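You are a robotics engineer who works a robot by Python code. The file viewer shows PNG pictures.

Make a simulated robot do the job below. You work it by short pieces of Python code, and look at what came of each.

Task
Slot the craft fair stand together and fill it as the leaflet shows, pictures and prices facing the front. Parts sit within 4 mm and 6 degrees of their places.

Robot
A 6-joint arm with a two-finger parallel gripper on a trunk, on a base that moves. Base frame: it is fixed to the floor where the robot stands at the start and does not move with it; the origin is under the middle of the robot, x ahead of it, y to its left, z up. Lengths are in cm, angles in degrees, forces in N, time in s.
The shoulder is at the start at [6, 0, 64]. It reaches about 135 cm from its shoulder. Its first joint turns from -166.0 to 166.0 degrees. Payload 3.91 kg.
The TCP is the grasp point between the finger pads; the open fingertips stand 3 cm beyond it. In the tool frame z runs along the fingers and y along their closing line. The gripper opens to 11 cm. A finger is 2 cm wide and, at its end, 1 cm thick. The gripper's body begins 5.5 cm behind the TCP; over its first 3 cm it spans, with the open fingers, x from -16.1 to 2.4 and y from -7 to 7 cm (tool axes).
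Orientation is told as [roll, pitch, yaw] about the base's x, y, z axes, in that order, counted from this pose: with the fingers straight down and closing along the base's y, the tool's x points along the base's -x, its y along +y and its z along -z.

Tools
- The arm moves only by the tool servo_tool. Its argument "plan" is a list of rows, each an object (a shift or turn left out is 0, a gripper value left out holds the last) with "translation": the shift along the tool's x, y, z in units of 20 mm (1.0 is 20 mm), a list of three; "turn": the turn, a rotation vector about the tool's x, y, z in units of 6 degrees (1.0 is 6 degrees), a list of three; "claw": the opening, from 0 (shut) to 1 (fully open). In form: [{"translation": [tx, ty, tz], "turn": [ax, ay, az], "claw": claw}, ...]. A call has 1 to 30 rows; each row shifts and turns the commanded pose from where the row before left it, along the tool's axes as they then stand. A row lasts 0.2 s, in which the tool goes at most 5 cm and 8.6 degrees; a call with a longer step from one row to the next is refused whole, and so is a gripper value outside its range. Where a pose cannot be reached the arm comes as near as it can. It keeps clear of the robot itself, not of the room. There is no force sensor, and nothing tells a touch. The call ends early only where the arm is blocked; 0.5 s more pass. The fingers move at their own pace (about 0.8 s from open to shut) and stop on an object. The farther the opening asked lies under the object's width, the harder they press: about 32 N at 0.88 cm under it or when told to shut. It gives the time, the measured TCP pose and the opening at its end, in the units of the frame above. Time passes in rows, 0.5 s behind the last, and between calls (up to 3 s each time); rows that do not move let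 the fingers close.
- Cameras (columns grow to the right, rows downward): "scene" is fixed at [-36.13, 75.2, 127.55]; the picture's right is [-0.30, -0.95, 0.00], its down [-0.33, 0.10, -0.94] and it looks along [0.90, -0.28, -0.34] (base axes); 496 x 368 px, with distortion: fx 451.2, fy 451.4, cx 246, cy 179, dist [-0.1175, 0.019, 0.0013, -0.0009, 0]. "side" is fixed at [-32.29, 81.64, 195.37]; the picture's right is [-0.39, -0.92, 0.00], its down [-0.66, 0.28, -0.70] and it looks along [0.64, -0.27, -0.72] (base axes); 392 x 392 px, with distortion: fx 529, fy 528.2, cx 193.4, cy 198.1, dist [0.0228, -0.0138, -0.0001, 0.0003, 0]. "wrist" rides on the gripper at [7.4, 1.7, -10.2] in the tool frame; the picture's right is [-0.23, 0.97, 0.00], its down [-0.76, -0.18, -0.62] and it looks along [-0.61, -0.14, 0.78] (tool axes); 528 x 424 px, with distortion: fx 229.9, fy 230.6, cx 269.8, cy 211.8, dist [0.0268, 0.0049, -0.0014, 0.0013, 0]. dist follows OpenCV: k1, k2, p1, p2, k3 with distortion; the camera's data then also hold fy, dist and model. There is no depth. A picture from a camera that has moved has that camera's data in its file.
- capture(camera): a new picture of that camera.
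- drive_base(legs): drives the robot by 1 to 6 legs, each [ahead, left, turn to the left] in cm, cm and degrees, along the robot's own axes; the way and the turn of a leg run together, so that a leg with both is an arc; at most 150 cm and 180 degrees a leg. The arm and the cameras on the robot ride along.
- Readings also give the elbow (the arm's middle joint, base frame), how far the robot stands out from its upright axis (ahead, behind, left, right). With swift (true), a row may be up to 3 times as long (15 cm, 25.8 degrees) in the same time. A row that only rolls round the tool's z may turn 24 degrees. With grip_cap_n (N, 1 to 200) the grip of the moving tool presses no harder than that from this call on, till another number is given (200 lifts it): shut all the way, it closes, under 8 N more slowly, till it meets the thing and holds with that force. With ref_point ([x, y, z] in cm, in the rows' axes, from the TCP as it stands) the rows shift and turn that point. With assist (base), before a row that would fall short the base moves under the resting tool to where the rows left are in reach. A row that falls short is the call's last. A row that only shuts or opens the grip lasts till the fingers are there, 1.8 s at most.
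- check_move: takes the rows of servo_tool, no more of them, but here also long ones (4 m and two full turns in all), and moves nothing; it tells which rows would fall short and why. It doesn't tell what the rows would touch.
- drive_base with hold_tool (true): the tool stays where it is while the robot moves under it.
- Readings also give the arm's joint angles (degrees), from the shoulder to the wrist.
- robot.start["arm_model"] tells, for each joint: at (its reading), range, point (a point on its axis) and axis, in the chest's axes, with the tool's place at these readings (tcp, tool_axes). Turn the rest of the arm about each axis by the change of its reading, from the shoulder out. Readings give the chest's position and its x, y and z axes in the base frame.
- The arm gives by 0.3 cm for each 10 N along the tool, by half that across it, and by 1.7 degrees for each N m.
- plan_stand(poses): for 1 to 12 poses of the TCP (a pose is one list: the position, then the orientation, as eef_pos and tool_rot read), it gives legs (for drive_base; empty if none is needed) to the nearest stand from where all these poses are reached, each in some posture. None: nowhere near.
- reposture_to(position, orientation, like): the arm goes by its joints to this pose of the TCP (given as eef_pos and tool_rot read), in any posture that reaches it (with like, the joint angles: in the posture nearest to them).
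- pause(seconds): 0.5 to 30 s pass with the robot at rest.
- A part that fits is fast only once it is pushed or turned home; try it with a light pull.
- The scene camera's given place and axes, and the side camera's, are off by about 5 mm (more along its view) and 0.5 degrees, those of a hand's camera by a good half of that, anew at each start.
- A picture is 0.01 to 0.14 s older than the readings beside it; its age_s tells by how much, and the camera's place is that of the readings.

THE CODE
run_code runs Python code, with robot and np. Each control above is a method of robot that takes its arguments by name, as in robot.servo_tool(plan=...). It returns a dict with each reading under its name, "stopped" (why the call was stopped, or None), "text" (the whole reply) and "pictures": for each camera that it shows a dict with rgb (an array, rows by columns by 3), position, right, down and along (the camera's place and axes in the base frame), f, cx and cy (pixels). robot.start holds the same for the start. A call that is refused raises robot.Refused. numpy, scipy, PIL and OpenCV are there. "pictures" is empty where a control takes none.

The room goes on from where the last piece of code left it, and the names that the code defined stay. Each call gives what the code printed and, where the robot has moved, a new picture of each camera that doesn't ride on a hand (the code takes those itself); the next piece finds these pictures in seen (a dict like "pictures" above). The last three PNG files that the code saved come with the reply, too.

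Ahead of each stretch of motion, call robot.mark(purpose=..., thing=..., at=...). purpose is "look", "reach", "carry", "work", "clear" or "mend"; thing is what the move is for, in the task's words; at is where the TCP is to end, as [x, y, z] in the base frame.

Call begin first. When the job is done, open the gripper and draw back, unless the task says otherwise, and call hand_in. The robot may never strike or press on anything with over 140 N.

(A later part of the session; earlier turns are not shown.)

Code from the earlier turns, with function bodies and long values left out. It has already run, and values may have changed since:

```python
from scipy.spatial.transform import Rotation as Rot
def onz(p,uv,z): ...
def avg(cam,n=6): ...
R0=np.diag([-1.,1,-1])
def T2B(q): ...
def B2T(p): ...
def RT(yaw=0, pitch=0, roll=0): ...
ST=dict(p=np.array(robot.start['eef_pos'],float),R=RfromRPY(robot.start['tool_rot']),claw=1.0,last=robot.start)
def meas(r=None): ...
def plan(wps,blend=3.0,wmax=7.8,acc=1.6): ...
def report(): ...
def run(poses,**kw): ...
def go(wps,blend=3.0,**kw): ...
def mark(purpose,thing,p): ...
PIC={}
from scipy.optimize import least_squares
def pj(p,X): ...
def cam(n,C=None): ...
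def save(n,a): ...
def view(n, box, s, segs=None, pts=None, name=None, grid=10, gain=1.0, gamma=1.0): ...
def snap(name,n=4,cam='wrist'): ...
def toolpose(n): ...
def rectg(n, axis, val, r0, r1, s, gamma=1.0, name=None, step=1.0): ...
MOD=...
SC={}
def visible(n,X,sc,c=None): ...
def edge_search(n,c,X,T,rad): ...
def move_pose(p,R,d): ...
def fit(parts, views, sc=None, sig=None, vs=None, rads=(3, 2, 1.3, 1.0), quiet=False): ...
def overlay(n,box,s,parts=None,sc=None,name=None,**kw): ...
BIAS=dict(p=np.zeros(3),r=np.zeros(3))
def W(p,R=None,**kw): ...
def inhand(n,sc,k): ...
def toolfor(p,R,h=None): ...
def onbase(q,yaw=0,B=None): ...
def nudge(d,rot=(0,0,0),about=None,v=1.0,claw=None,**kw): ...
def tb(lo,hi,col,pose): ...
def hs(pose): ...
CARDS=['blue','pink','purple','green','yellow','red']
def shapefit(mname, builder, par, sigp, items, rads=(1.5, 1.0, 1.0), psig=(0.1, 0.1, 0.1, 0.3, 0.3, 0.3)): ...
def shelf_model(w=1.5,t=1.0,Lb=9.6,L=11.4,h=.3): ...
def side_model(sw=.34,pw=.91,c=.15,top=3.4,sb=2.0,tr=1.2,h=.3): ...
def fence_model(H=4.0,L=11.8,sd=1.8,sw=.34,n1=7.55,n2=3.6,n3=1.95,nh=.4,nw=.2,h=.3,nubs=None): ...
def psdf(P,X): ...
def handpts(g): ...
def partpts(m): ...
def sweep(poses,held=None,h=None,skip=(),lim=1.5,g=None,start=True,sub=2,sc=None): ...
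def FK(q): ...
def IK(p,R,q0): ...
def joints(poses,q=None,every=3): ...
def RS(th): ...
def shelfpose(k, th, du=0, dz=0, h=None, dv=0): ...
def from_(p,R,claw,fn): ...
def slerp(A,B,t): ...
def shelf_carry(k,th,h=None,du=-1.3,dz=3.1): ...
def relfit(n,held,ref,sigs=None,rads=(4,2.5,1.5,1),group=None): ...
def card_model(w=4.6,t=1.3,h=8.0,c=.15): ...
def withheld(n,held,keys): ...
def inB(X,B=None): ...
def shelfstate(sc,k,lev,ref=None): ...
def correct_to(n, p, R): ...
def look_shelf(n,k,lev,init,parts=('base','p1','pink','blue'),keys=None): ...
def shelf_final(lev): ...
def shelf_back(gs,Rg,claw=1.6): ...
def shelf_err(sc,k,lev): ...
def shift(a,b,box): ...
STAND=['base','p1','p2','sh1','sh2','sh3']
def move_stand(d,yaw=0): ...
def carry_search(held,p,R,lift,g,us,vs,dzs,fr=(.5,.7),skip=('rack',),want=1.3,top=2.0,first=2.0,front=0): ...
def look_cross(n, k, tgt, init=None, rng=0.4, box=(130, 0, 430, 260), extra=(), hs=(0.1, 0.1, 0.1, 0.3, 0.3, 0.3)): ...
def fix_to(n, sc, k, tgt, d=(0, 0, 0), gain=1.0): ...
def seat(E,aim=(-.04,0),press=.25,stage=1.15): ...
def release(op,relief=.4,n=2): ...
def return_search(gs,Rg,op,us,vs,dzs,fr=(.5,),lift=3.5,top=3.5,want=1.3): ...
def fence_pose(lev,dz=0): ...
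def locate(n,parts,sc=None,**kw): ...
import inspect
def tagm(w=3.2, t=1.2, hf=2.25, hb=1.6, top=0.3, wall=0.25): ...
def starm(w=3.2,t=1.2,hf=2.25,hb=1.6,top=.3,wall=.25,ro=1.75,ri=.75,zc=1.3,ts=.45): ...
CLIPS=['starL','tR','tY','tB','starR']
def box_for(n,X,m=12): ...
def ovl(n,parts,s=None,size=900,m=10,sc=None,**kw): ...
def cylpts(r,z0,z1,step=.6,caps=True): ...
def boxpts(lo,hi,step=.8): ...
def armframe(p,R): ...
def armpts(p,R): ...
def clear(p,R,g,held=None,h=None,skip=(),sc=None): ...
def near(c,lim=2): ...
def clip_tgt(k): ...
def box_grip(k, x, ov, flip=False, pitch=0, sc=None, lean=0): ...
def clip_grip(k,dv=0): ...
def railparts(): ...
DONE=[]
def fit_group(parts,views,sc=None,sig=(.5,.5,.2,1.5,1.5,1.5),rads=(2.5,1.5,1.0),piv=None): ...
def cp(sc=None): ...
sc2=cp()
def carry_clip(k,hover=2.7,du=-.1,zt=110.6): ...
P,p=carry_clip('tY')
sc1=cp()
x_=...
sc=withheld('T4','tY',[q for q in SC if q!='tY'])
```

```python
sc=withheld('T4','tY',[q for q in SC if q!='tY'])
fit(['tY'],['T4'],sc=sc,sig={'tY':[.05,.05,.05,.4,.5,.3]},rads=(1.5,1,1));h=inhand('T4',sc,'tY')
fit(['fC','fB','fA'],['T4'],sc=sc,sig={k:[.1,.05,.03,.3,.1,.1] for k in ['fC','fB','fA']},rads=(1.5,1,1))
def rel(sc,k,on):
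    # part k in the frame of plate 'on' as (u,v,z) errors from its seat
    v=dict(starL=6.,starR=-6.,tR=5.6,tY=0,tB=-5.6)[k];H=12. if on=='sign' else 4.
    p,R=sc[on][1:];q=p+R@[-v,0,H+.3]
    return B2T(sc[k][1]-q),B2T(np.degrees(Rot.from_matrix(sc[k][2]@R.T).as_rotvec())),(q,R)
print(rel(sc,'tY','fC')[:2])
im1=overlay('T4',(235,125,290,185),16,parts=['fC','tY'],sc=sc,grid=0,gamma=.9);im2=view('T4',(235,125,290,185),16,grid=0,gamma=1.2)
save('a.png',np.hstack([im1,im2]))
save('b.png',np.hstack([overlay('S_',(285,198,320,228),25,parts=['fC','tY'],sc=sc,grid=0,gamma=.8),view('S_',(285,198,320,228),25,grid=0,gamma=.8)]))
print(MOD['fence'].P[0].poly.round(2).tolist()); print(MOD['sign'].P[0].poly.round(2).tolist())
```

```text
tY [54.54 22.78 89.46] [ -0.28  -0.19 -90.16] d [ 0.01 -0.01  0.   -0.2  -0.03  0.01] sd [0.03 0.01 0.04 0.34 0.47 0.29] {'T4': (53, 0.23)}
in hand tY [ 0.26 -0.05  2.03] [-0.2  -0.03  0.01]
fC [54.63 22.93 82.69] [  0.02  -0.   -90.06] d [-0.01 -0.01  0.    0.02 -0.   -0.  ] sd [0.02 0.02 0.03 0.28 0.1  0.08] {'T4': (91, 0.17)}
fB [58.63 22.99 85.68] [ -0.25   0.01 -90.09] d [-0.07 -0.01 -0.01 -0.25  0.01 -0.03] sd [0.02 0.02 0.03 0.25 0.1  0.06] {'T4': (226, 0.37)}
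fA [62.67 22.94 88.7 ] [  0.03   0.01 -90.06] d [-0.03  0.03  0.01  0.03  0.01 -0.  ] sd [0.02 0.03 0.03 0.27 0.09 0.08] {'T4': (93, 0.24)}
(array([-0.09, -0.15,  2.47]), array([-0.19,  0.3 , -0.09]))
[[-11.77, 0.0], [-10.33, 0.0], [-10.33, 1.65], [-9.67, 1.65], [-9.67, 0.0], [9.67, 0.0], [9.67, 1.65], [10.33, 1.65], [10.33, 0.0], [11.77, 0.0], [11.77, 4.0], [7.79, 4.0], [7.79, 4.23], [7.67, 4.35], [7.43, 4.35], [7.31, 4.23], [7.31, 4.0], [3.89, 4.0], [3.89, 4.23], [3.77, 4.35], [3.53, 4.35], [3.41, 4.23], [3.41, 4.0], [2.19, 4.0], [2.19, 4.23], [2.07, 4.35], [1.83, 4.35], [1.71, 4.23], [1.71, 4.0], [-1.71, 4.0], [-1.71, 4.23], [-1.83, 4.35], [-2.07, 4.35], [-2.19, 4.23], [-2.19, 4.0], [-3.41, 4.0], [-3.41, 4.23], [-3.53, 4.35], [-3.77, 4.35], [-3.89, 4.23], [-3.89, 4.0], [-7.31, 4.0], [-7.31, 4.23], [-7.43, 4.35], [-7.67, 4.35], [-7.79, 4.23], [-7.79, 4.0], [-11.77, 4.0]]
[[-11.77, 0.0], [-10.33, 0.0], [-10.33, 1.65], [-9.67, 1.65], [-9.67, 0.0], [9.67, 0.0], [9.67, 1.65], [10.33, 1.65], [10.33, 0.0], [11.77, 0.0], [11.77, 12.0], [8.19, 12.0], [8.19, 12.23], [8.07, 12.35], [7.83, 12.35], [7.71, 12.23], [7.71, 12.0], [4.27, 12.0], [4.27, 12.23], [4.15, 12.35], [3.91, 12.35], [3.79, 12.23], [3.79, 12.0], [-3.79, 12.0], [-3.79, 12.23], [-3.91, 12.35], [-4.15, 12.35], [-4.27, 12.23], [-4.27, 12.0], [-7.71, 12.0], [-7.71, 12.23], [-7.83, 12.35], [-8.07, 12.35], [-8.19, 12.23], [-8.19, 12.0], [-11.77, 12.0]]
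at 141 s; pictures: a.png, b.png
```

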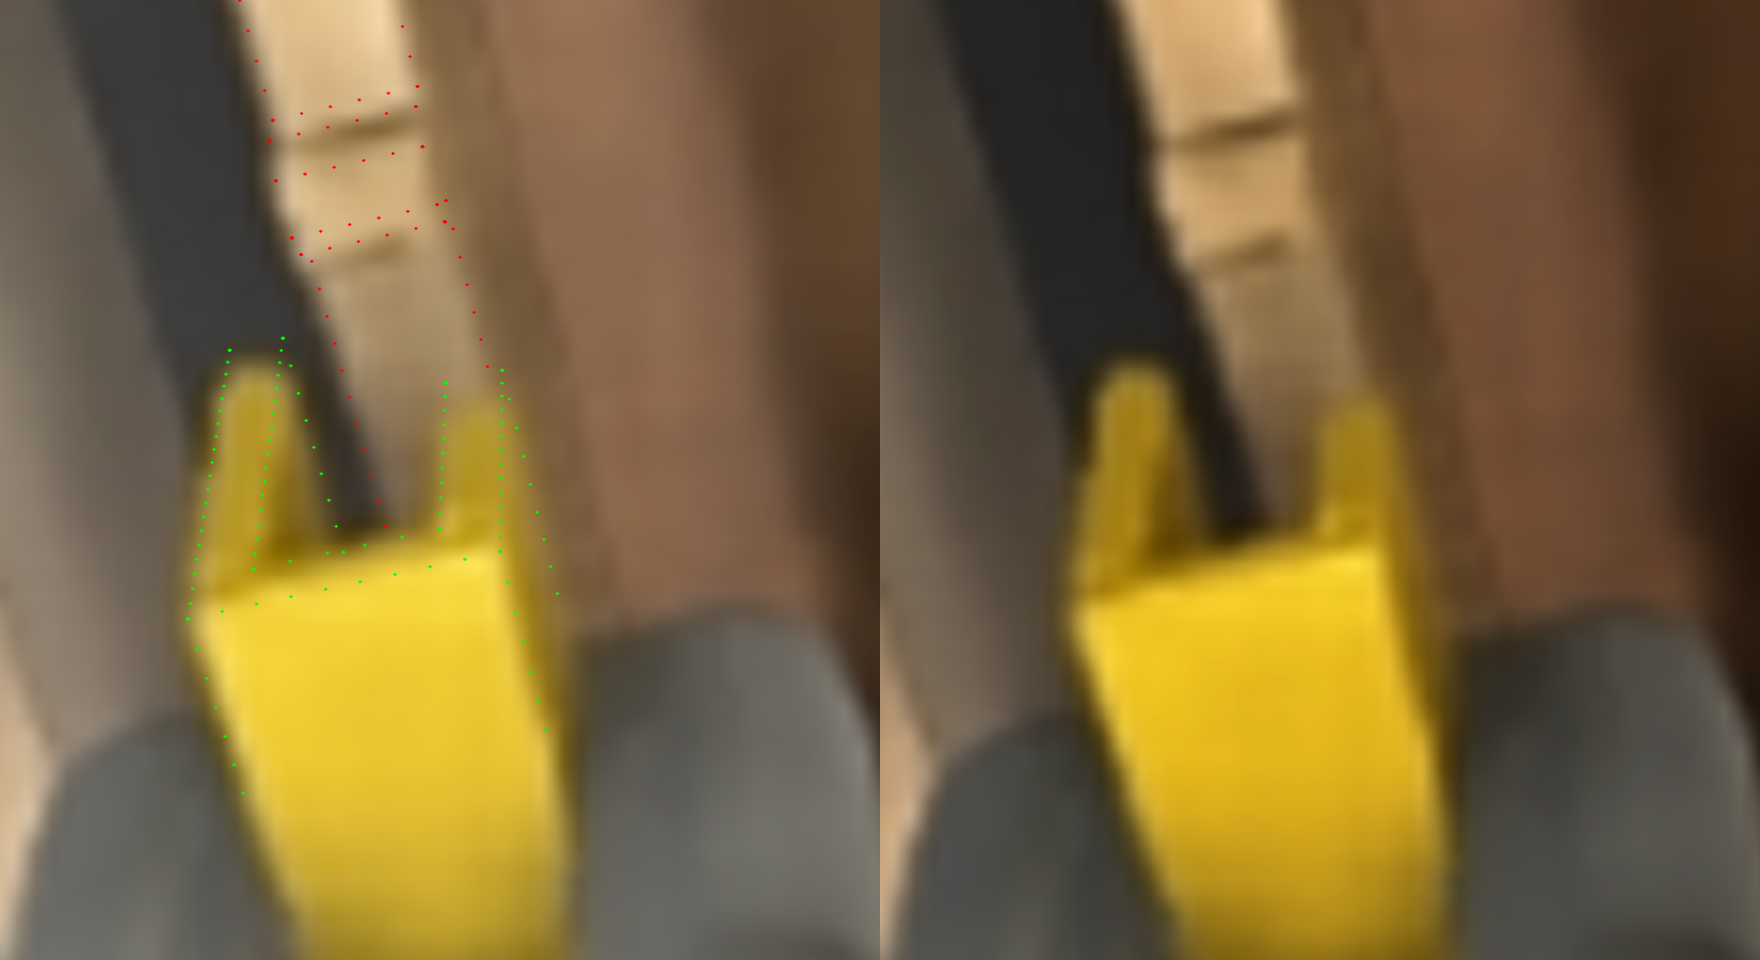

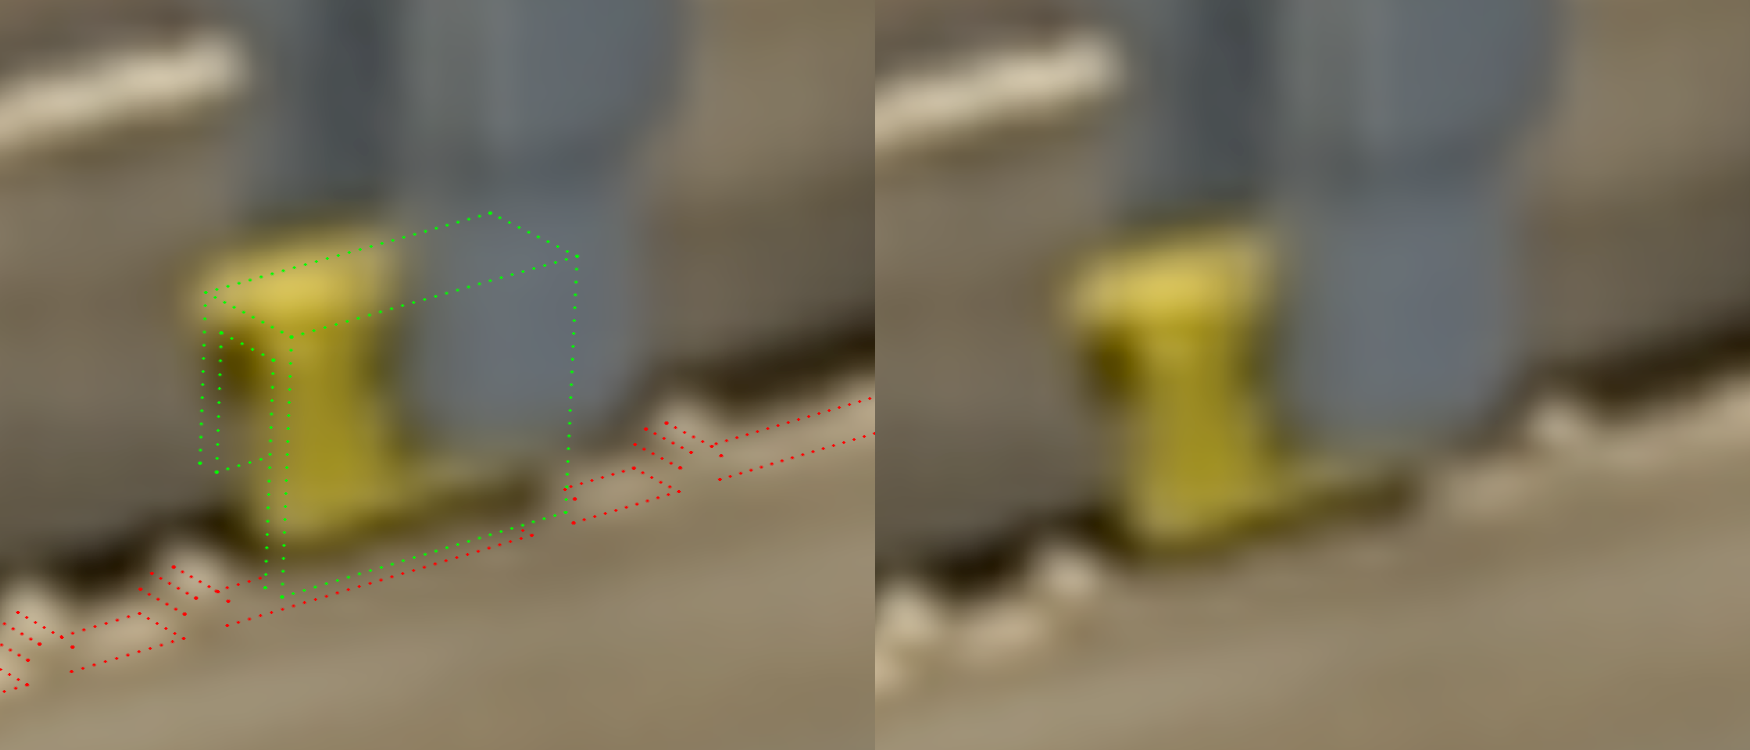

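```python
sc3=cp();sc3['tY'][1:]=toolpose('T3')[0]+toolpose('T3')[1]@h[0],toolpose('T3')[1]@h[1]
sc2=cp();sc2['tY'][1]=T2B([76.8,23.16,83.1])
TAGP=shapefit('tag',tagm,[3.2,1.18,2.2,1.3,.28,.24],np.array([.05,.04,.12,.2,.06,.04]),[('T4',sc,'tY'),('T3',sc3,'tY'),('T2',sc2,'tY'),('T2',sc2,'tR'),('T1',sc2,'tR'),('T1',sc2,'tY')],rads=(1.2,1,1),psig=(.05,.05,.05,.3,.3,.3))
fit(['tY'],['T4'],sc=sc,sig={'tY':[.1,.05,.04,.4,.5,.3]},rads=(1.5,1,1));h=inhand('T4',sc,'tY')
# straighten the fence top to read the nubs
zt=B2T(SC['fC'][1])[2]+4.35
ims=[rectg('T4','z',zt,(23,32),(53.6,55.6),160,gamma=1.3,step=.5),rectg('T4','z',zt+3,(17,26),(57.6,59.6),160,gamma=2,step=.5),rectg('T4','z',zt+3,(23,32),(57.6,59.6),160,gamma=2,step=.5),rectg('T4','z',B2T(sc['tY'][1])[2],(19,28),(53.6,55.6),160,step=.5)]
save('a.png',np.vstack(ims))
print(rel(sc,'tY','fC')[:2])
```

```text
tag [3.196, 1.151, 2.191, 1.339, 0.261, 0.238] +- [0.014, 0.009, 0.102, 0.103, 0.035, 0.011]
tY [54.54 22.79 89.47] [ -0.33  -0.2  -90.18] d [-0.01  0.01  0.   -0.05 -0.01 -0.02] sd [0.03 0.01 0.04 0.34 0.47 0.29] {'T4': (48, 0.18)}
in hand tY [ 0.27 -0.05  2.02] [-0.25 -0.04 -0.01]
(array([-0.08, -0.14,  2.47]), array([-0.2 ,  0.35, -0.12]))
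at 141 s; pictures: a.png
```

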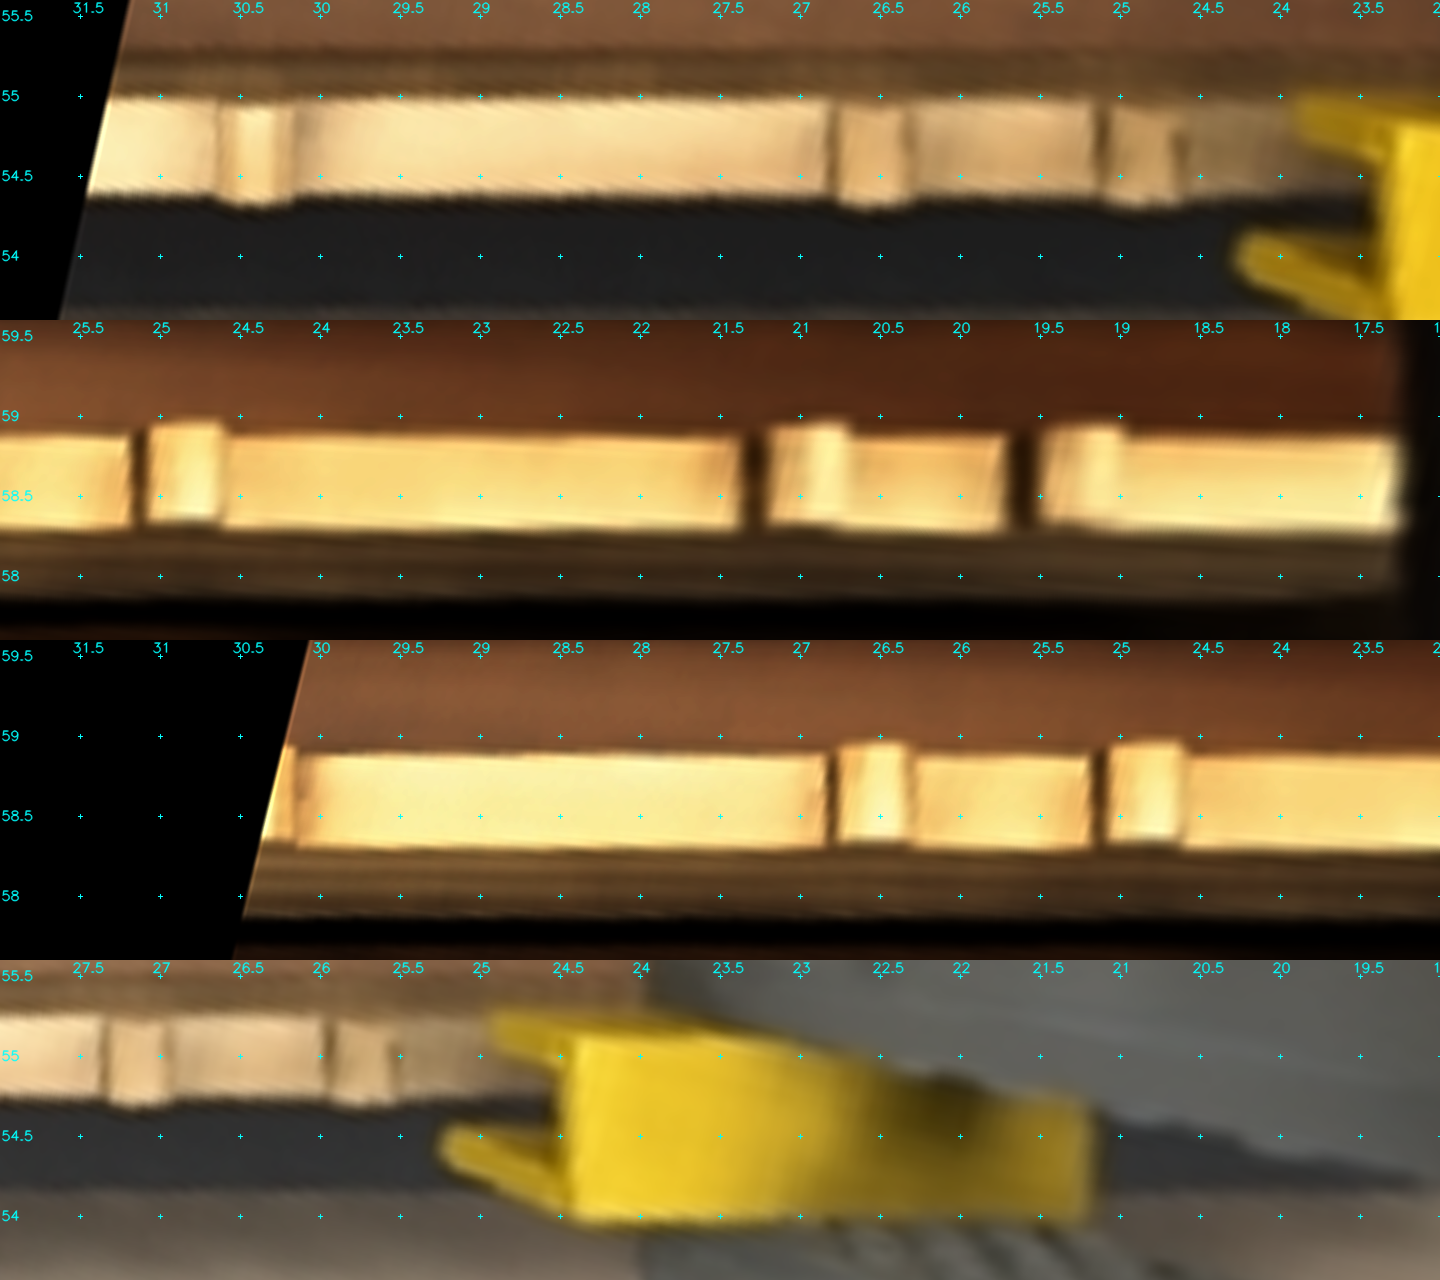

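```python
HELD=(np.array([.27,-.05,2.02]),R0.copy())
for k in ['fC','fB','fA']: SC[k][1]=SC[k][1]+T2B([0,-.04,0])
def look_clip(n,k,on,init,parts=None,rng=.16,box=(225,105,305,205),show=True):
    snap(n);keys=[q for q in SC if q!=k]
    x=locate(n,parts or ['base','fC','sh3','sh1','sh2','fB','fA'],withheld(n,k,keys),init=init,rng=rng,wts={on:2.})
    sc=withheld(n,k,keys);fit([k],[n],sc=sc,sig={k:[.05,.03,.04,.3,.3,.2]},rads=(1.5,1,1),quiet=True);inhand(n,sc,k)
    fit([on],[n],sc=sc,sig={on:[.05,.05,.02,.3,.1,.1]},rads=(1.2,1),quiet=True)
    e,r,_=rel(sc,k,on);print('error',e,'rot',r)
    if show: save('a.png',np.hstack([overlay(n,box,10,parts=[on,k],sc=sc,grid=0,gamma=1),view(n,box,10,grid=0,gamma=1.2)]))
    return x,sc,e
mark('work','yellow price tag',toolfor(*clip_tgt('tY'))[0])
nudge((.05,.08,-1.2),v=.6)
x_,sc,e=look_clip('T5','tY','fC',x_)
```

```text
t 142.0  TCP(table) [54.28 22.55 90.5 ] err(table) [-0.2  -0.18  0.13] rot err(table) [0.   0.1  0.06] grip 1.06 J [-42.3, -3.9, 0.0, 111.7, 0.0, 72.3, 116.8]  
T5 pose-cmd [-0.17 -0.15  0.19] [0.   0.04 0.  ]
locate T5 true-read [ 0.37  0.08 -0.19 -0.04  0.04  0.06] sd [0.01 0.01 0.01 0.07 0.07 0.04] n 672 med 0.27
in hand tY [ 0.27 -0.05  2.02] [-0.03 -0.   -0.02]
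error [-0.01  0.05  1.36] rot [-0.14  0.3  -0.14]
at 142 s; pictures: scene, side, a.png
```

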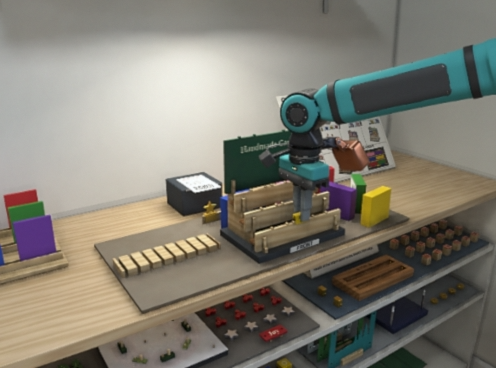

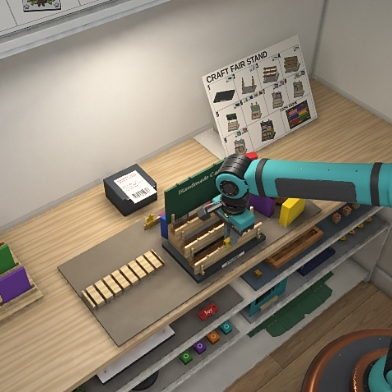

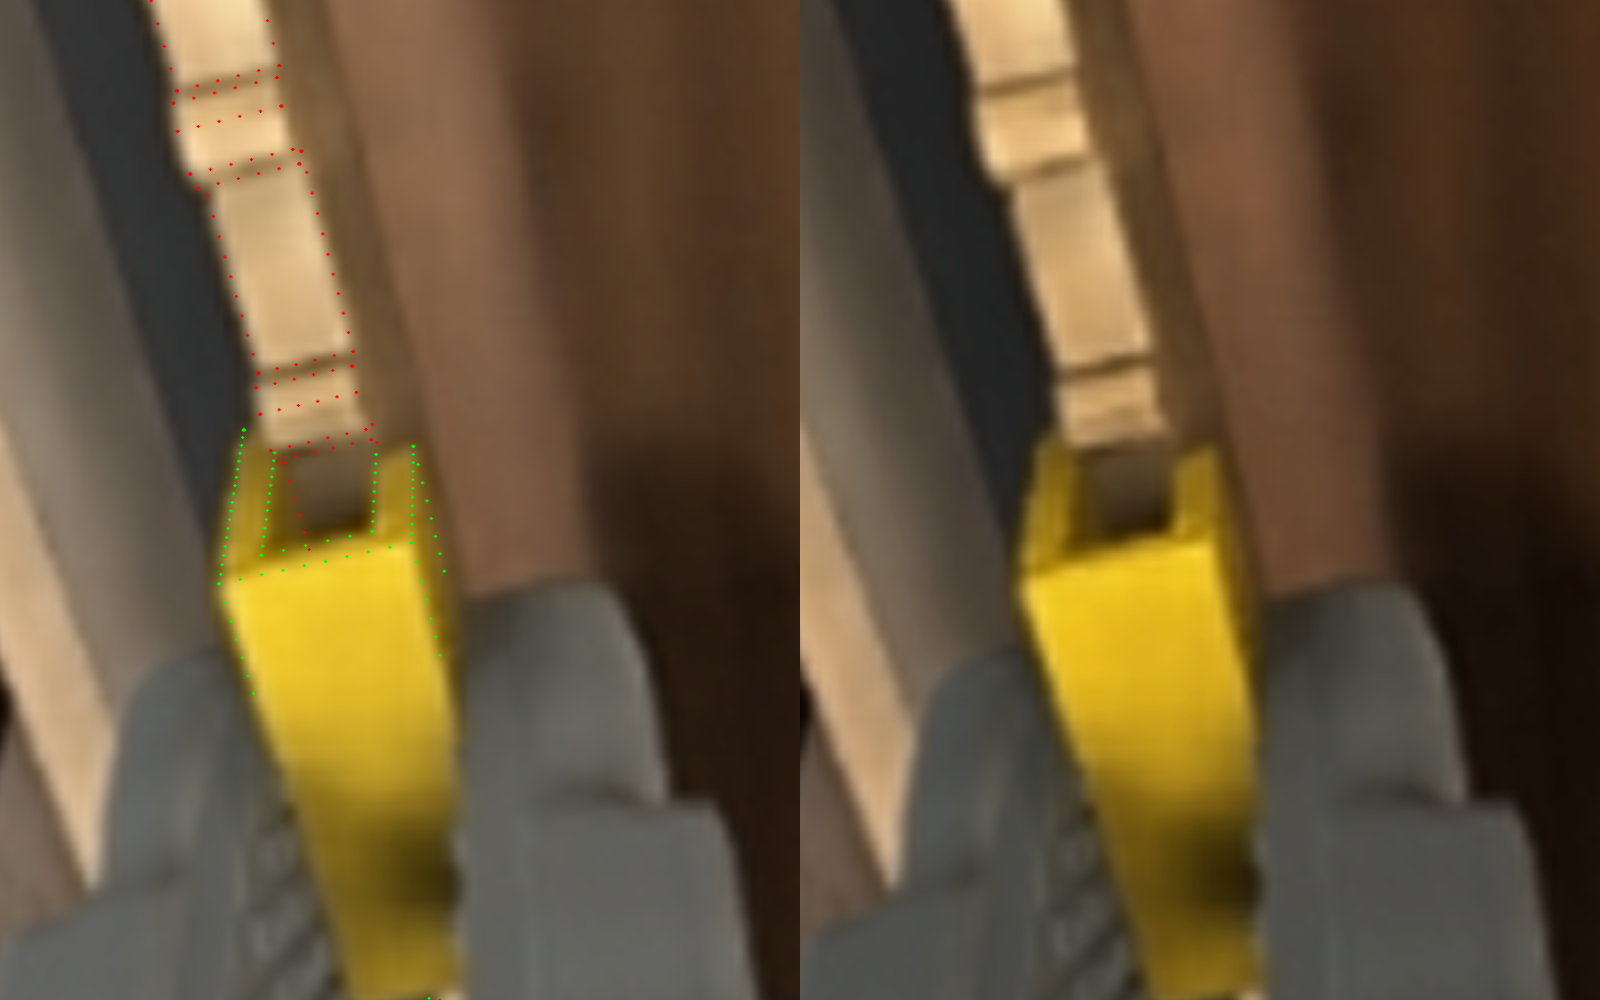

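```python
def seat_clip(e,aim=(.01,0),stage=.55,press=.12):
    z0=meas()[0][2];dz=e[2]-stage;d=np.array([aim[0]-e[0],aim[1]-e[1],0]);p=ST['p'].copy()
    go([dict(p=p+T2B(d+[0,0,-.1]),v=.3,b=0),dict(p=p+T2B(d+[0,0,-dz]),v=.45)])
    got=z0-meas()[0][2];print('asked %.2f got %.2f'%(dz,got))
    if got<dz-.22: return False
    nudge((0,0,-(e[2]-got)-press),v=.5);print('total %.2f of %.2f'%(z0-meas()[0][2],e[2]));return True
print(seat_clip(e))
x_,sc,e=look_clip('T6','tY','fC',x_)
```

```text
t 142.9  TCP(table) [54.31 22.64 89.57] err(table) [-0.19 -0.05  0.01] rot err(table) [0.   0.1  0.06] grip 1.06 J [-42.3, -3.8, 0.0, 112.4, 0.0, 71.4, 116.8]  
asked 0.81 got 0.93
t 143.6  TCP(table) [54.19 22.57 89.17] err(table) [-0.31 -0.12  0.16] rot err(table) [0.   0.1  0.06] grip 1.06 J [-42.3, -3.7, 0.0, 112.8, 0.0, 70.9, 116.8]  
total 1.33 of 1.36
True
T6 pose-cmd [-0.28 -0.08  0.14] [-0.02  0.06  0.01]
locate T6 true-read [ 0.42  0.01 -0.11 -0.05 -0.06  0.1 ] sd [0.   0.01 0.01 0.07 0.07 0.04] n 587 med 0.36
in hand tY [ 0.29 -0.05  2.02] [ 0.02 -0.01 -0.01]
error [-0.04  0.01  0.02] rot [-0.18  0.17 -0.08]
at 144 s; pictures: scene, side, a.png
```

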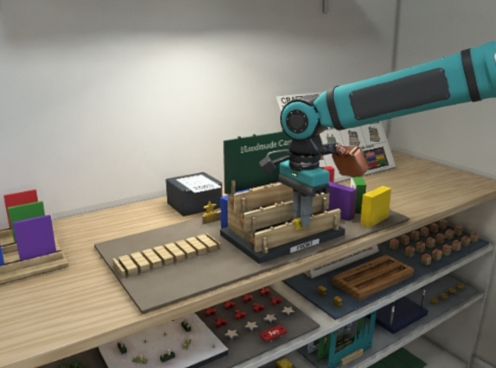

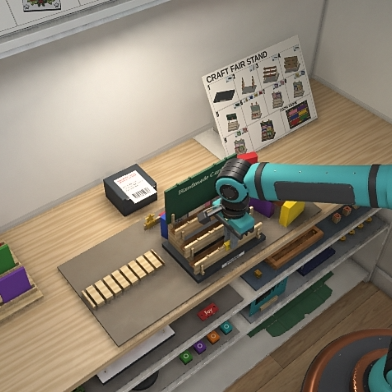

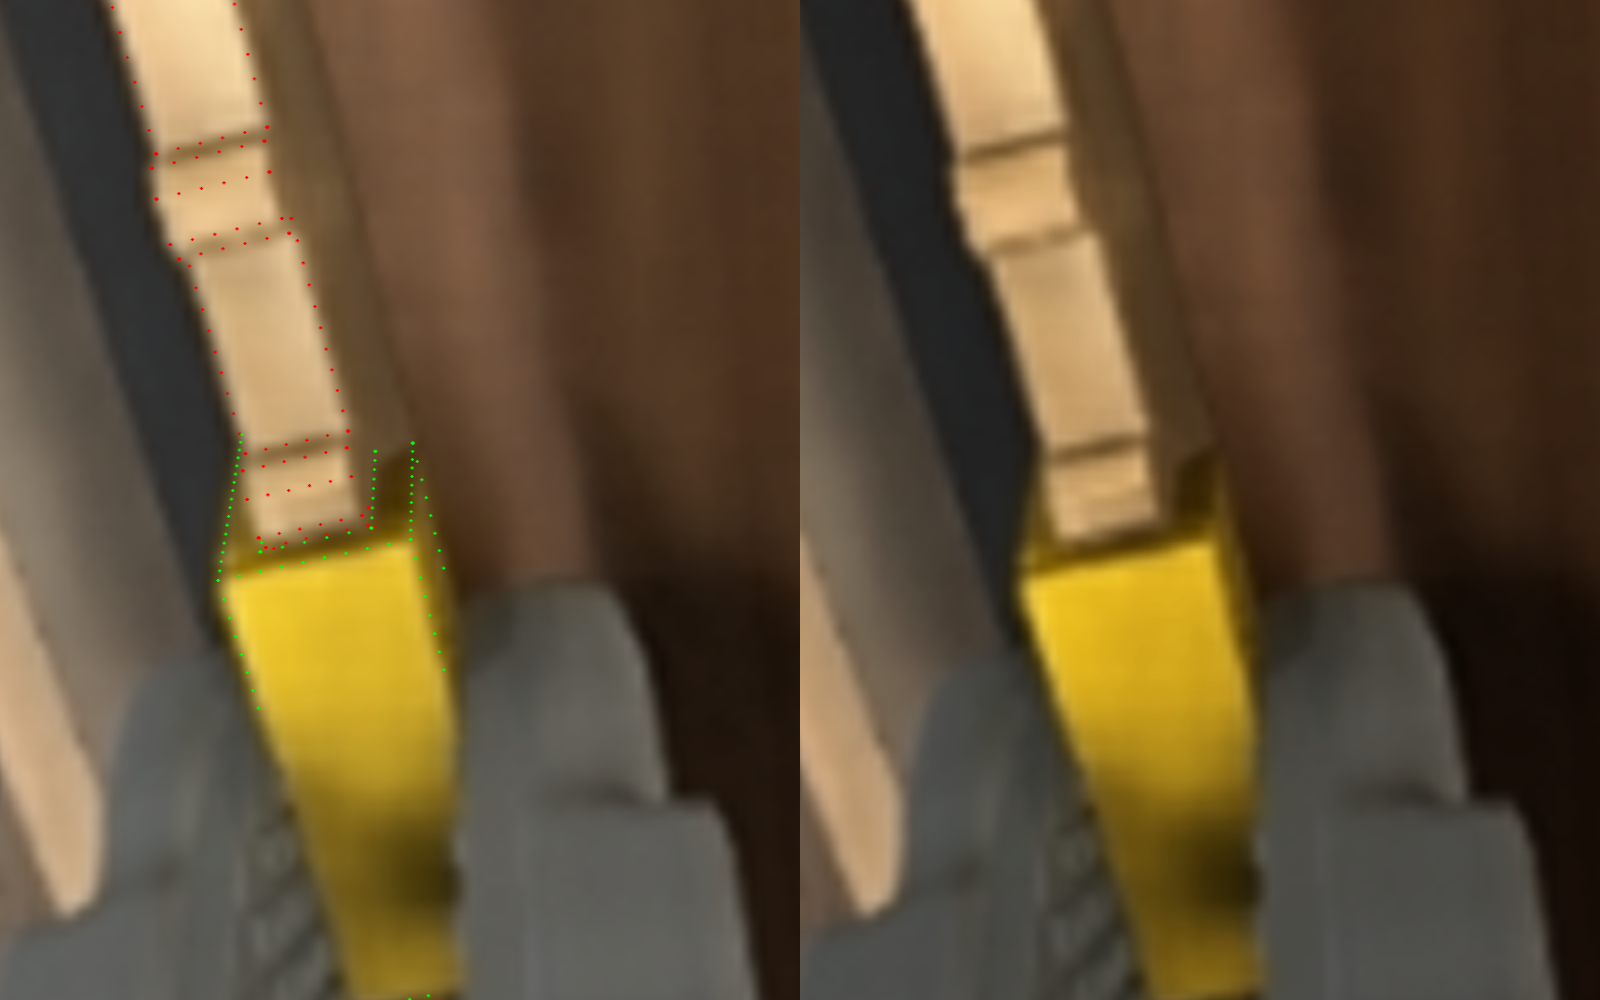

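```python
SHO={'d':np.zeros(3)}
def armframe(p,R):
    S=np.array(ST['last']['chest position'])+[-.07,-.13,.06]+SHO['d'];w=p-20.5*R[:,2];d=w-S;h=np.r_[d[:2],0]/np.linalg.norm(d[:2]);D=np.linalg.norm(d)
    el=np.arctan2(d[2],np.linalg.norm(d[:2]));b=np.arccos(np.clip((54.91**2+D*D-59.46**2)/(2*54.91*D),-1,1));s=el-b-np.radians(4.83)
    z=-(h*np.cos(s)+np.array([0,0,np.sin(s)]));y=np.cross([0,0,1],h);return w,z,y
FA=cylpts(4.25,4,26,step=.35,caps=False)
sign_only={'sign':SC['sign']}
def armgap(p,R,sc=None):
    X=armpts(p,R);d=9
    for k,(m,q,Q) in (sc or sign_only).items():
        for P in MOD[m].P: d=min(d,psdf(P,(X-q)@Q).min())
    return d
print('at T3',armgap(*toolpose('T3')),'T2',armgap(*toolpose('T2')))
for du,dv in [(0,0),(6,0),(10,0),(13,0),(13,8),(13,16),(13,-8),(13,-16),(13,-25),(0,-25)]:
    SHO['d']=T2B([du,dv,0]);print(du,dv,[round(armgap(*clip_grip(k)),2) for k in ['tB','tR','starL','starR']])
SHO['d']=np.zeros(3)
for lean in (0,2,4):
    R=RT(-90,0,lean);print(lean,B2T(R[:,2]),[round(armgap(SC[k][1]+[0,0,-.8]-3*R[:,2],R),2) for k in ['tB','tR','starL','starR']])
print(ST['last']['text'])
print(B2T([0,0,0]))
save('a.png',view('D_',(200,200,392,392),6,grid=0))
```

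```text
at T3 0.7552382747920359 T2 2.0606630148130005
0 0 [np.float64(0.72), np.float64(0.91), np.float64(0.74), np.float64(1.02)]
6 0 [np.float64(1.01), np.float64(1.28), np.float64(1.16), np.float64(1.28)]
10 0 [np.float64(1.15), np.float64(1.48), np.float64(1.35), np.float64(1.42)]
13 0 [np.float64(1.24), np.float64(1.61), np.float64(1.48), np.float64(1.5)]
13 8 [np.float64(1.35), np.float64(1.41), np.float64(1.35), np.float64(1.45)]
13 16 [np.float64(1.23), np.float64(1.18), np.float64(1.2), np.float64(1.31)]
13 -8 [np.float64(1.28), np.float64(1.64), np.float64(1.3), np.float64(1.64)]
13 -16 [np.float64(1.43), np.float64(1.58), np.float64(1.17), np.float64(1.86)]
13 -25 [np.float64(1.6), np.float64(1.22), np.float64(1.02), np.float64(2.18)]
0 -25 [np.float64(0.56), np.float64(0.05), np.float64(-0.26), np.float64(1.23)]
0 [ 0.  0. -1.] [np.float64(0.88), np.float64(1.06), np.float64(0.86), np.float64(1.17)]
2 [ 0.03  0.   -1.  ] [np.float64(0.68), np.float64(0.78), np.float64(0.57), np.float64(0.91)]
4 [ 0.07  0.   -1.  ] [np.float64(0.44), np.float64(0.45), np.float64(0.24), np.float64(0.62)]
time_s: 143.6
eef_pos: [46.06, 36.39, 89.17]
tool_rot: [-0.3, -0.1, -74.5]
grip_width: 1.06
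joint angles: [-42.3, -3.7, 0.0, 112.8, 0.0, 70.9, 116.8]
elbow: [6.61, 0.72, 123.37]
joints allow a turn about the tool's z of: [50.0, -280.0]
robot x, y, heading: [-0.03, 0.24, -0.1]
stands out: [53.0, 30.5, 46.5, 30.5]
chest position: [6.15, 0.05, 63.93]
chest axes: [[1.0, 0.0, -0.0022], [0.0, 1.0, -0.0012], [0.0022, 0.0012, 1.0]]
[0. 0. 0.]
at 144 s; pictures: a.png
```

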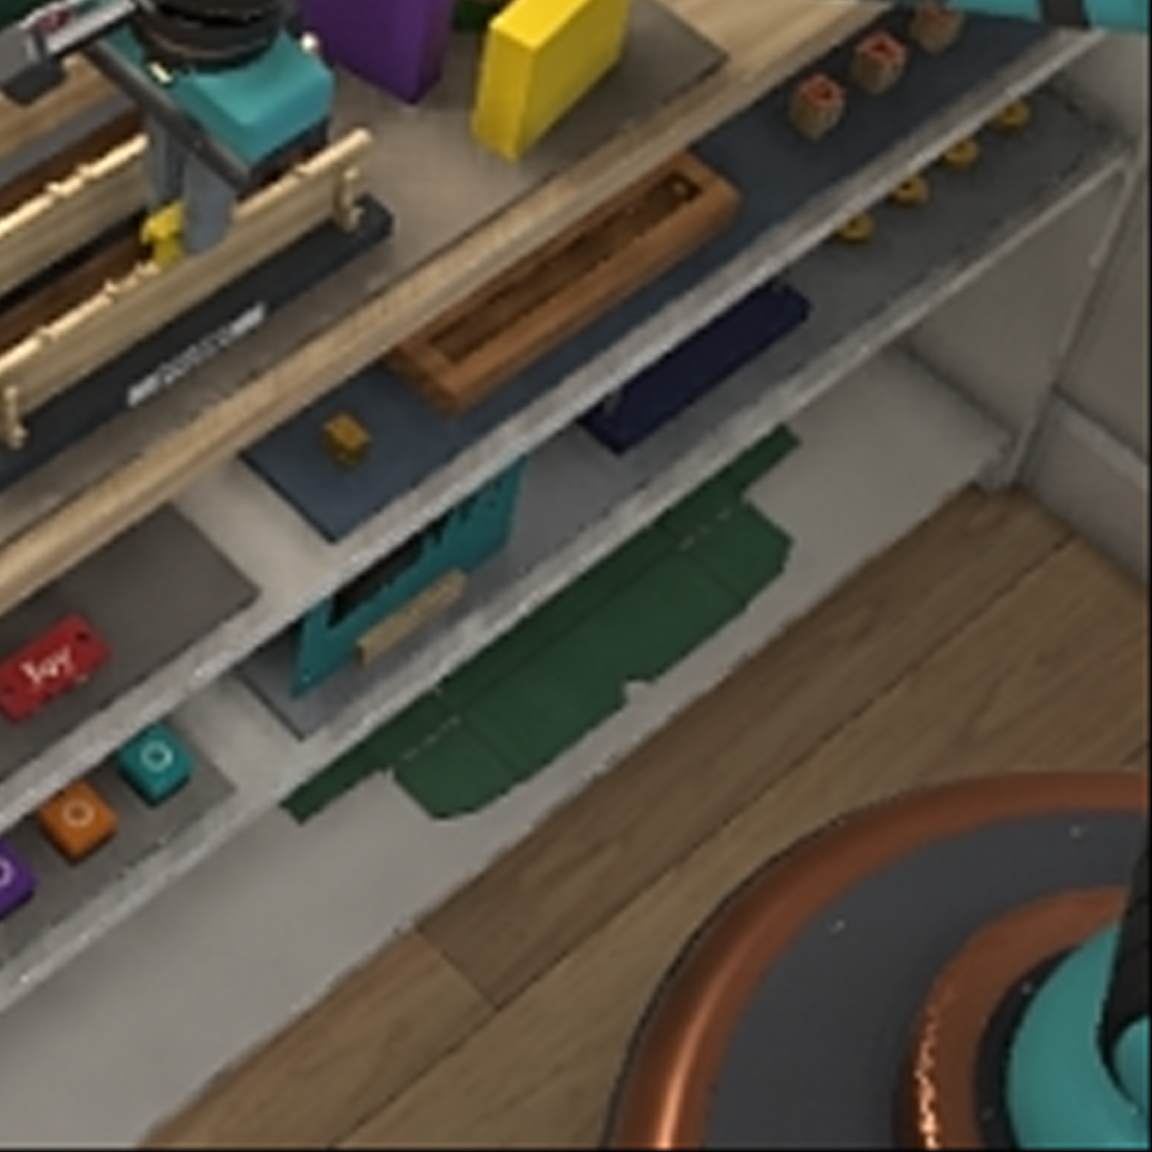

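```python
def clip_grip(k,dv=0,ov=.75,lean=-3,pitch=0):
    R=RT(-90,pitch,lean);tip=SC[k][1]+T2B([0,dv,-ov]);return tip-3*R[:,2],R
for k in ['tB','tR','starL','starR']:
    print(k)
    for pitch in (-8,-4,0,4,8):
        print(' ',pitch,[round(float(armgap(*clip_grip(k,dv,pitch=pitch))),2) for dv in (-.4,0,.4)],near(clear(*clip_grip(k,0,pitch=pitch),1.9,skip=(k,'rail','sign','table','tY')),1.6))
print(B2T(RT(-90,8,0)[:,2]))
```

```text
tB
  -8 [1.35, 1.35, 1.28] over-red 0.54, fing-pink 1.50
  -4 [1.22, 1.18, 1.15] 
  0 [1.18, 1.19, 1.24] 
  4 [1.34, 1.37, 1.26] 
  8 [1.02, 0.97, 0.97] 
tR
  -8 [1.27, 1.27, 1.26] over-pink 0.82, fing-blue 1.12, tip-blue 1.47
  -4 [1.38, 1.38, 1.37] fing-blue 1.16, tip-blue 1.47
  0 [1.4, 1.4, 1.39] fing-blue 1.20, tip-blue 1.47
  4 [1.17, 1.08, 1.04] fing-blue 1.24, tip-blue 1.47
  8 [0.84, 0.82, 0.83] fing-blue 1.29, tip-blue 1.47
starL
  -8 [1.03, 0.94, 0.88] over-pink 0.81
  -4 [0.96, 0.95, 0.97] 
  0 [1.08, 1.16, 1.2] 
  4 [0.97, 0.92, 0.89] 
  8 [0.71, 0.71, 0.73] 
starR
  -8 [2.14, 1.97, 1.83] over-red 0.62, fing-pink 1.34, tip-pink 1.58
  -4 [1.71, 1.63, 1.57] fing-pink 1.32, tip-pink 1.58
  0 [1.54, 1.53, 1.53] fing-pink 1.31, tip-pink 1.58
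  4 [1.48, 1.48, 1.42] fing-pink 1.30, tip-pink 1.58
  8 [1.11, 1.06, 1.02] fing-pink 1.29, tip-pink 1.58
[ 0.   -0.14 -0.99]
at 144 s; pictures: none, as the robot has not moved
```

```python
c=cam('D_')
print('plinth edge',[B2T(onz(c,(200+x/6,200+y/6),z)).round(1) for x,y in [(160,1140),(960,500)] for z in (0,8)])
nudge((0,0,-.2),v=.5)
mark('clear','yellow price tag',ST['p']+[0,0,21])
release(1.9,.25);SC['tY'][1:]=sc['tY'][1:];SC['tY'][1:]=rel(SC,'tY','fC')[2];SC['tY'][1]=SC['tY'][1]-[0,0,.03]
p0=ST['p'].copy();a=B2T(p0)
P=plan([dict(p=p0+[0,0,2.5],v=2.5,b=0),dict(p=T2B([a[0]+2,a[1]+3,110.5]))]);sweep(P,lim=2.5);run(P)
snap('T7');x_=locate('T7',STAND,init=[.35,.05,-.12,0,0,.1],rng=.24)
overlay('T7',(100,0,480,280),4,parts=STAND+CLIPS+['blue','pink'],name='a.png',grid=0,gamma=.8)
```

```text
plinth edge [array([51.1, 20.6,  0. ]), array([48.7, 23.3,  8. ]), array([ 51.3, -58.6,   0. ]), array([ 48.8, -52.7,   8. ])]
t 144.1  TCP(table) [54.29 22.55 89.12] err(table) [-0.21 -0.13  0.31] rot err(table) [0.   0.   0.06] grip 1.06 J [-42.3, -3.7, 0.0, 113.0, -0.1, 70.7, 116.8]  
t 144.8  TCP(table) [54.37 22.6  89.2 ] err(table) [-0.13 -0.09  0.14] rot err(table) [0.   0.1  0.06] grip 1.86 J [-42.3, -3.7, 0.0, 112.7, -0.1, 71.0, 116.8]  
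8 rows; nearest: tip-tY 0.36@0.5, tip-fC 0.67@0.5, fing-fB 1.31@0.5, tip-fB 1.63@2, tip-sh2 2.41@0.5
t 146.8  TCP(table) [ 56.19  25.64 110.48] err(table) [-0.31 -0.04 -0.02] rot err(table) [0.   0.   0.06] grip 1.86 J [-44.0, -1.9, 0.0, 88.5, -0.1, 93.4, 118.6]  
T7 pose-cmd [-0.22 -0.13  0.06] [ 0.02 -0.05  0.06]
locate T7 true-read [ 0.32  0.03 -0.17 -0.05 -0.04  0.09] sd [0.02 0.02 0.02 0.04 0.05 0.03] n 2816 med 0.27
at 147 s; pictures: scene, side, a.png
```

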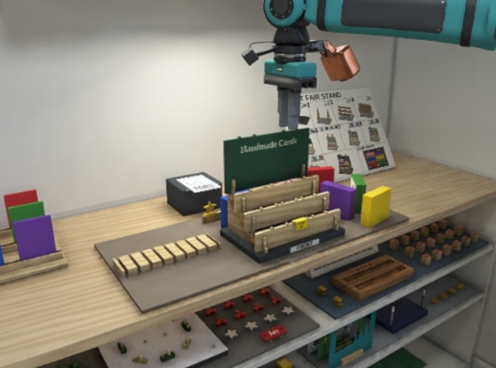

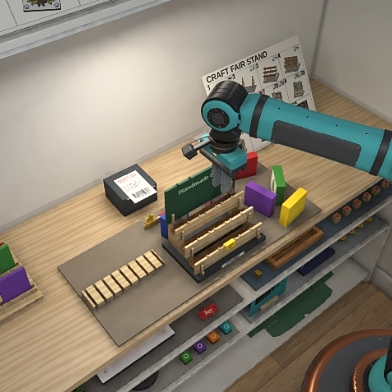

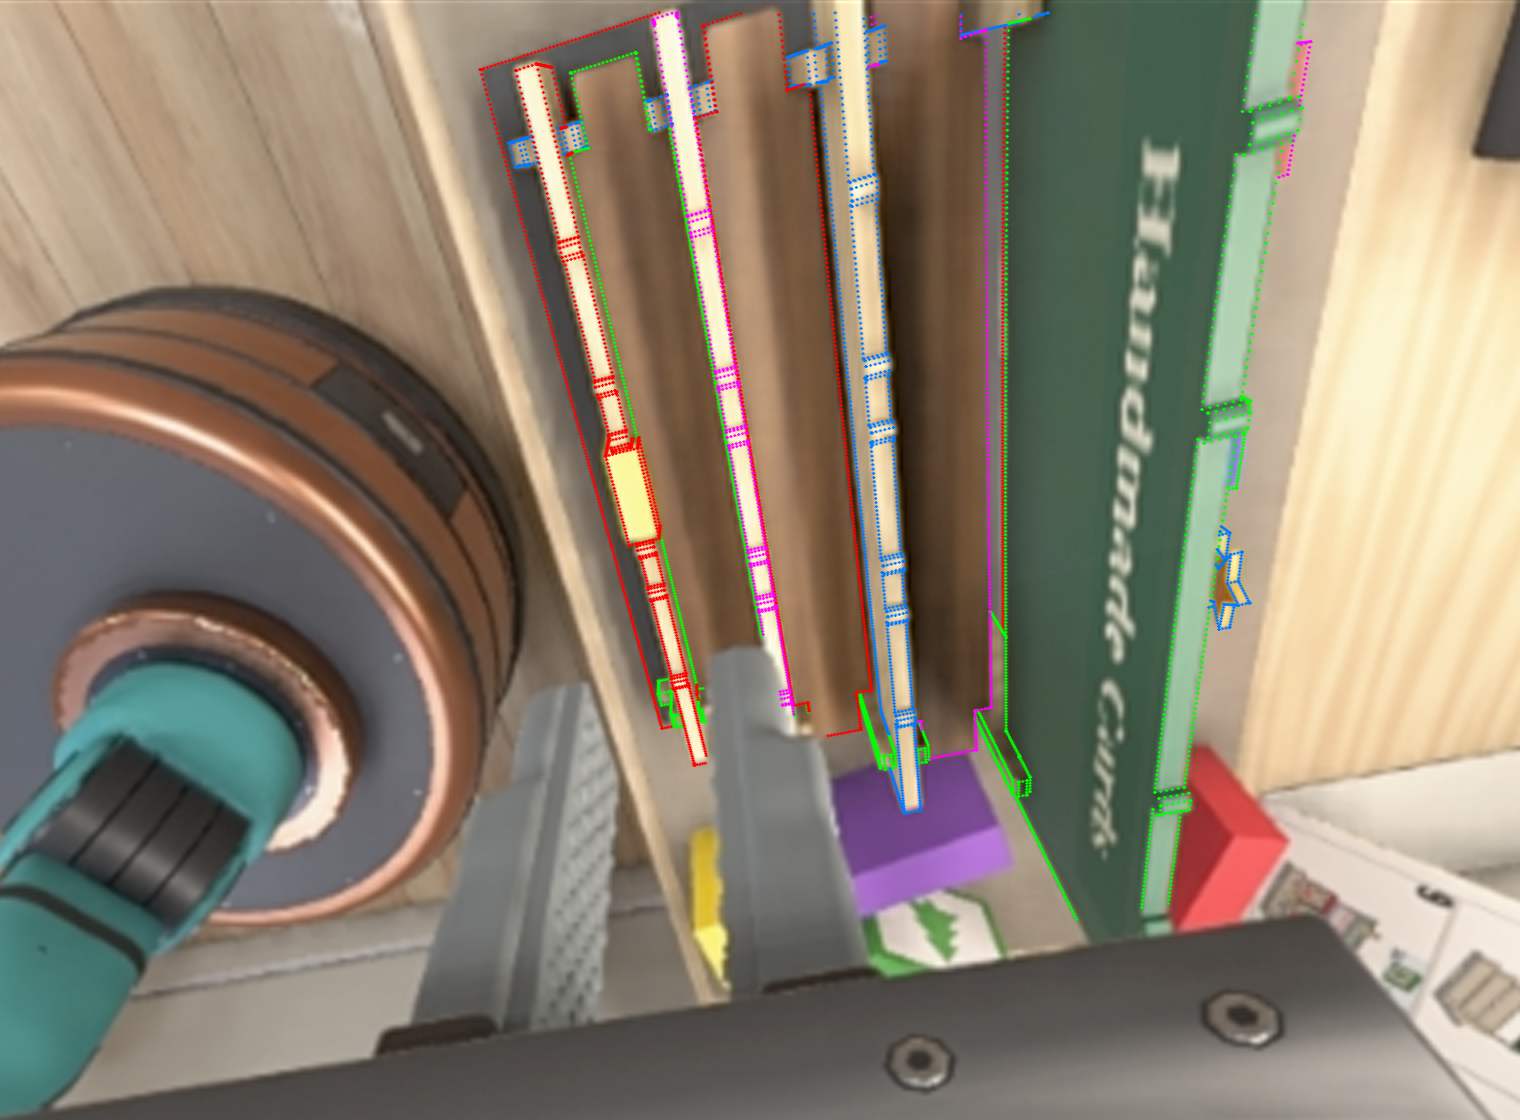

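```python
gs,Rg=clip_grip('tR',0,ov=.85,lean=-2)
mark('reach','red price tag',gs)
b0=np.array(ST['last']['robot x, y, heading']);m0=meas()
r=robot.drive_base(legs=[[11.55,3.25,0]]);ST['last']=r;print(r['text'])
b1=np.array(r['robot x, y, heading']);Q=Rot.from_euler('z',b1[2]-b0[2],degrees=True).as_matrix()
ST['p']=np.r_[b1[:2],0]+Q@(ST['p']-np.r_[b0[:2],0]);ST['R']=Q@ST['R'];report()
snap('T8');x_=locate('T8',STAND+['rail'],init=[.32,.03,-.15,0,0,.1],rng=.64,sp=.6,sr=.4)
overlay('T8',(100,0,480,280),4,parts=STAND+CLIPS+CARDS,name='a.png',grid=0,gamma=.8)
```

```text
time_s: 148.4
eef_pos: [59.11, 43.15, 110.57]
tool_rot: [-0.3, -0.1, -74.5]
grip_width: 1.86
joint angles: [-44.0, -1.8, 0.0, 88.4, 0.0, 93.5, 118.5]
elbow: [20.0, 5.26, 123.38]
robot x, y, heading: [11.76, 2.94, 0.0]
stands out: [54.1, 30.5, 49.9, 30.5]
chest position: [17.92, 3.4, 63.9]
chest axes: [[1.0, 0.0, -0.0024], [0.0, 1.0, -0.0014], [0.0024, 0.0014, 1.0]]
t 148.4  TCP(table) [ 68.58  25.54 110.57] err(table) [0.04 0.35 0.07] rot err(table) [ 0.    0.1  -0.04] grip 1.86 J [-44.0, -1.8, 0.0, 88.4, 0.0, 93.5, 118.5]  
T8 pose-cmd [0.09 0.39 0.12] [-0.    0.04 -0.02]
locate T8 true-read [ 0.27  0.08 -0.15 -0.03 -0.07  0.15] sd [0.01 0.01 0.02 0.04 0.03 0.03] n 2116 med 0.24
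at 148 s; pictures: scene, side, a.png
```

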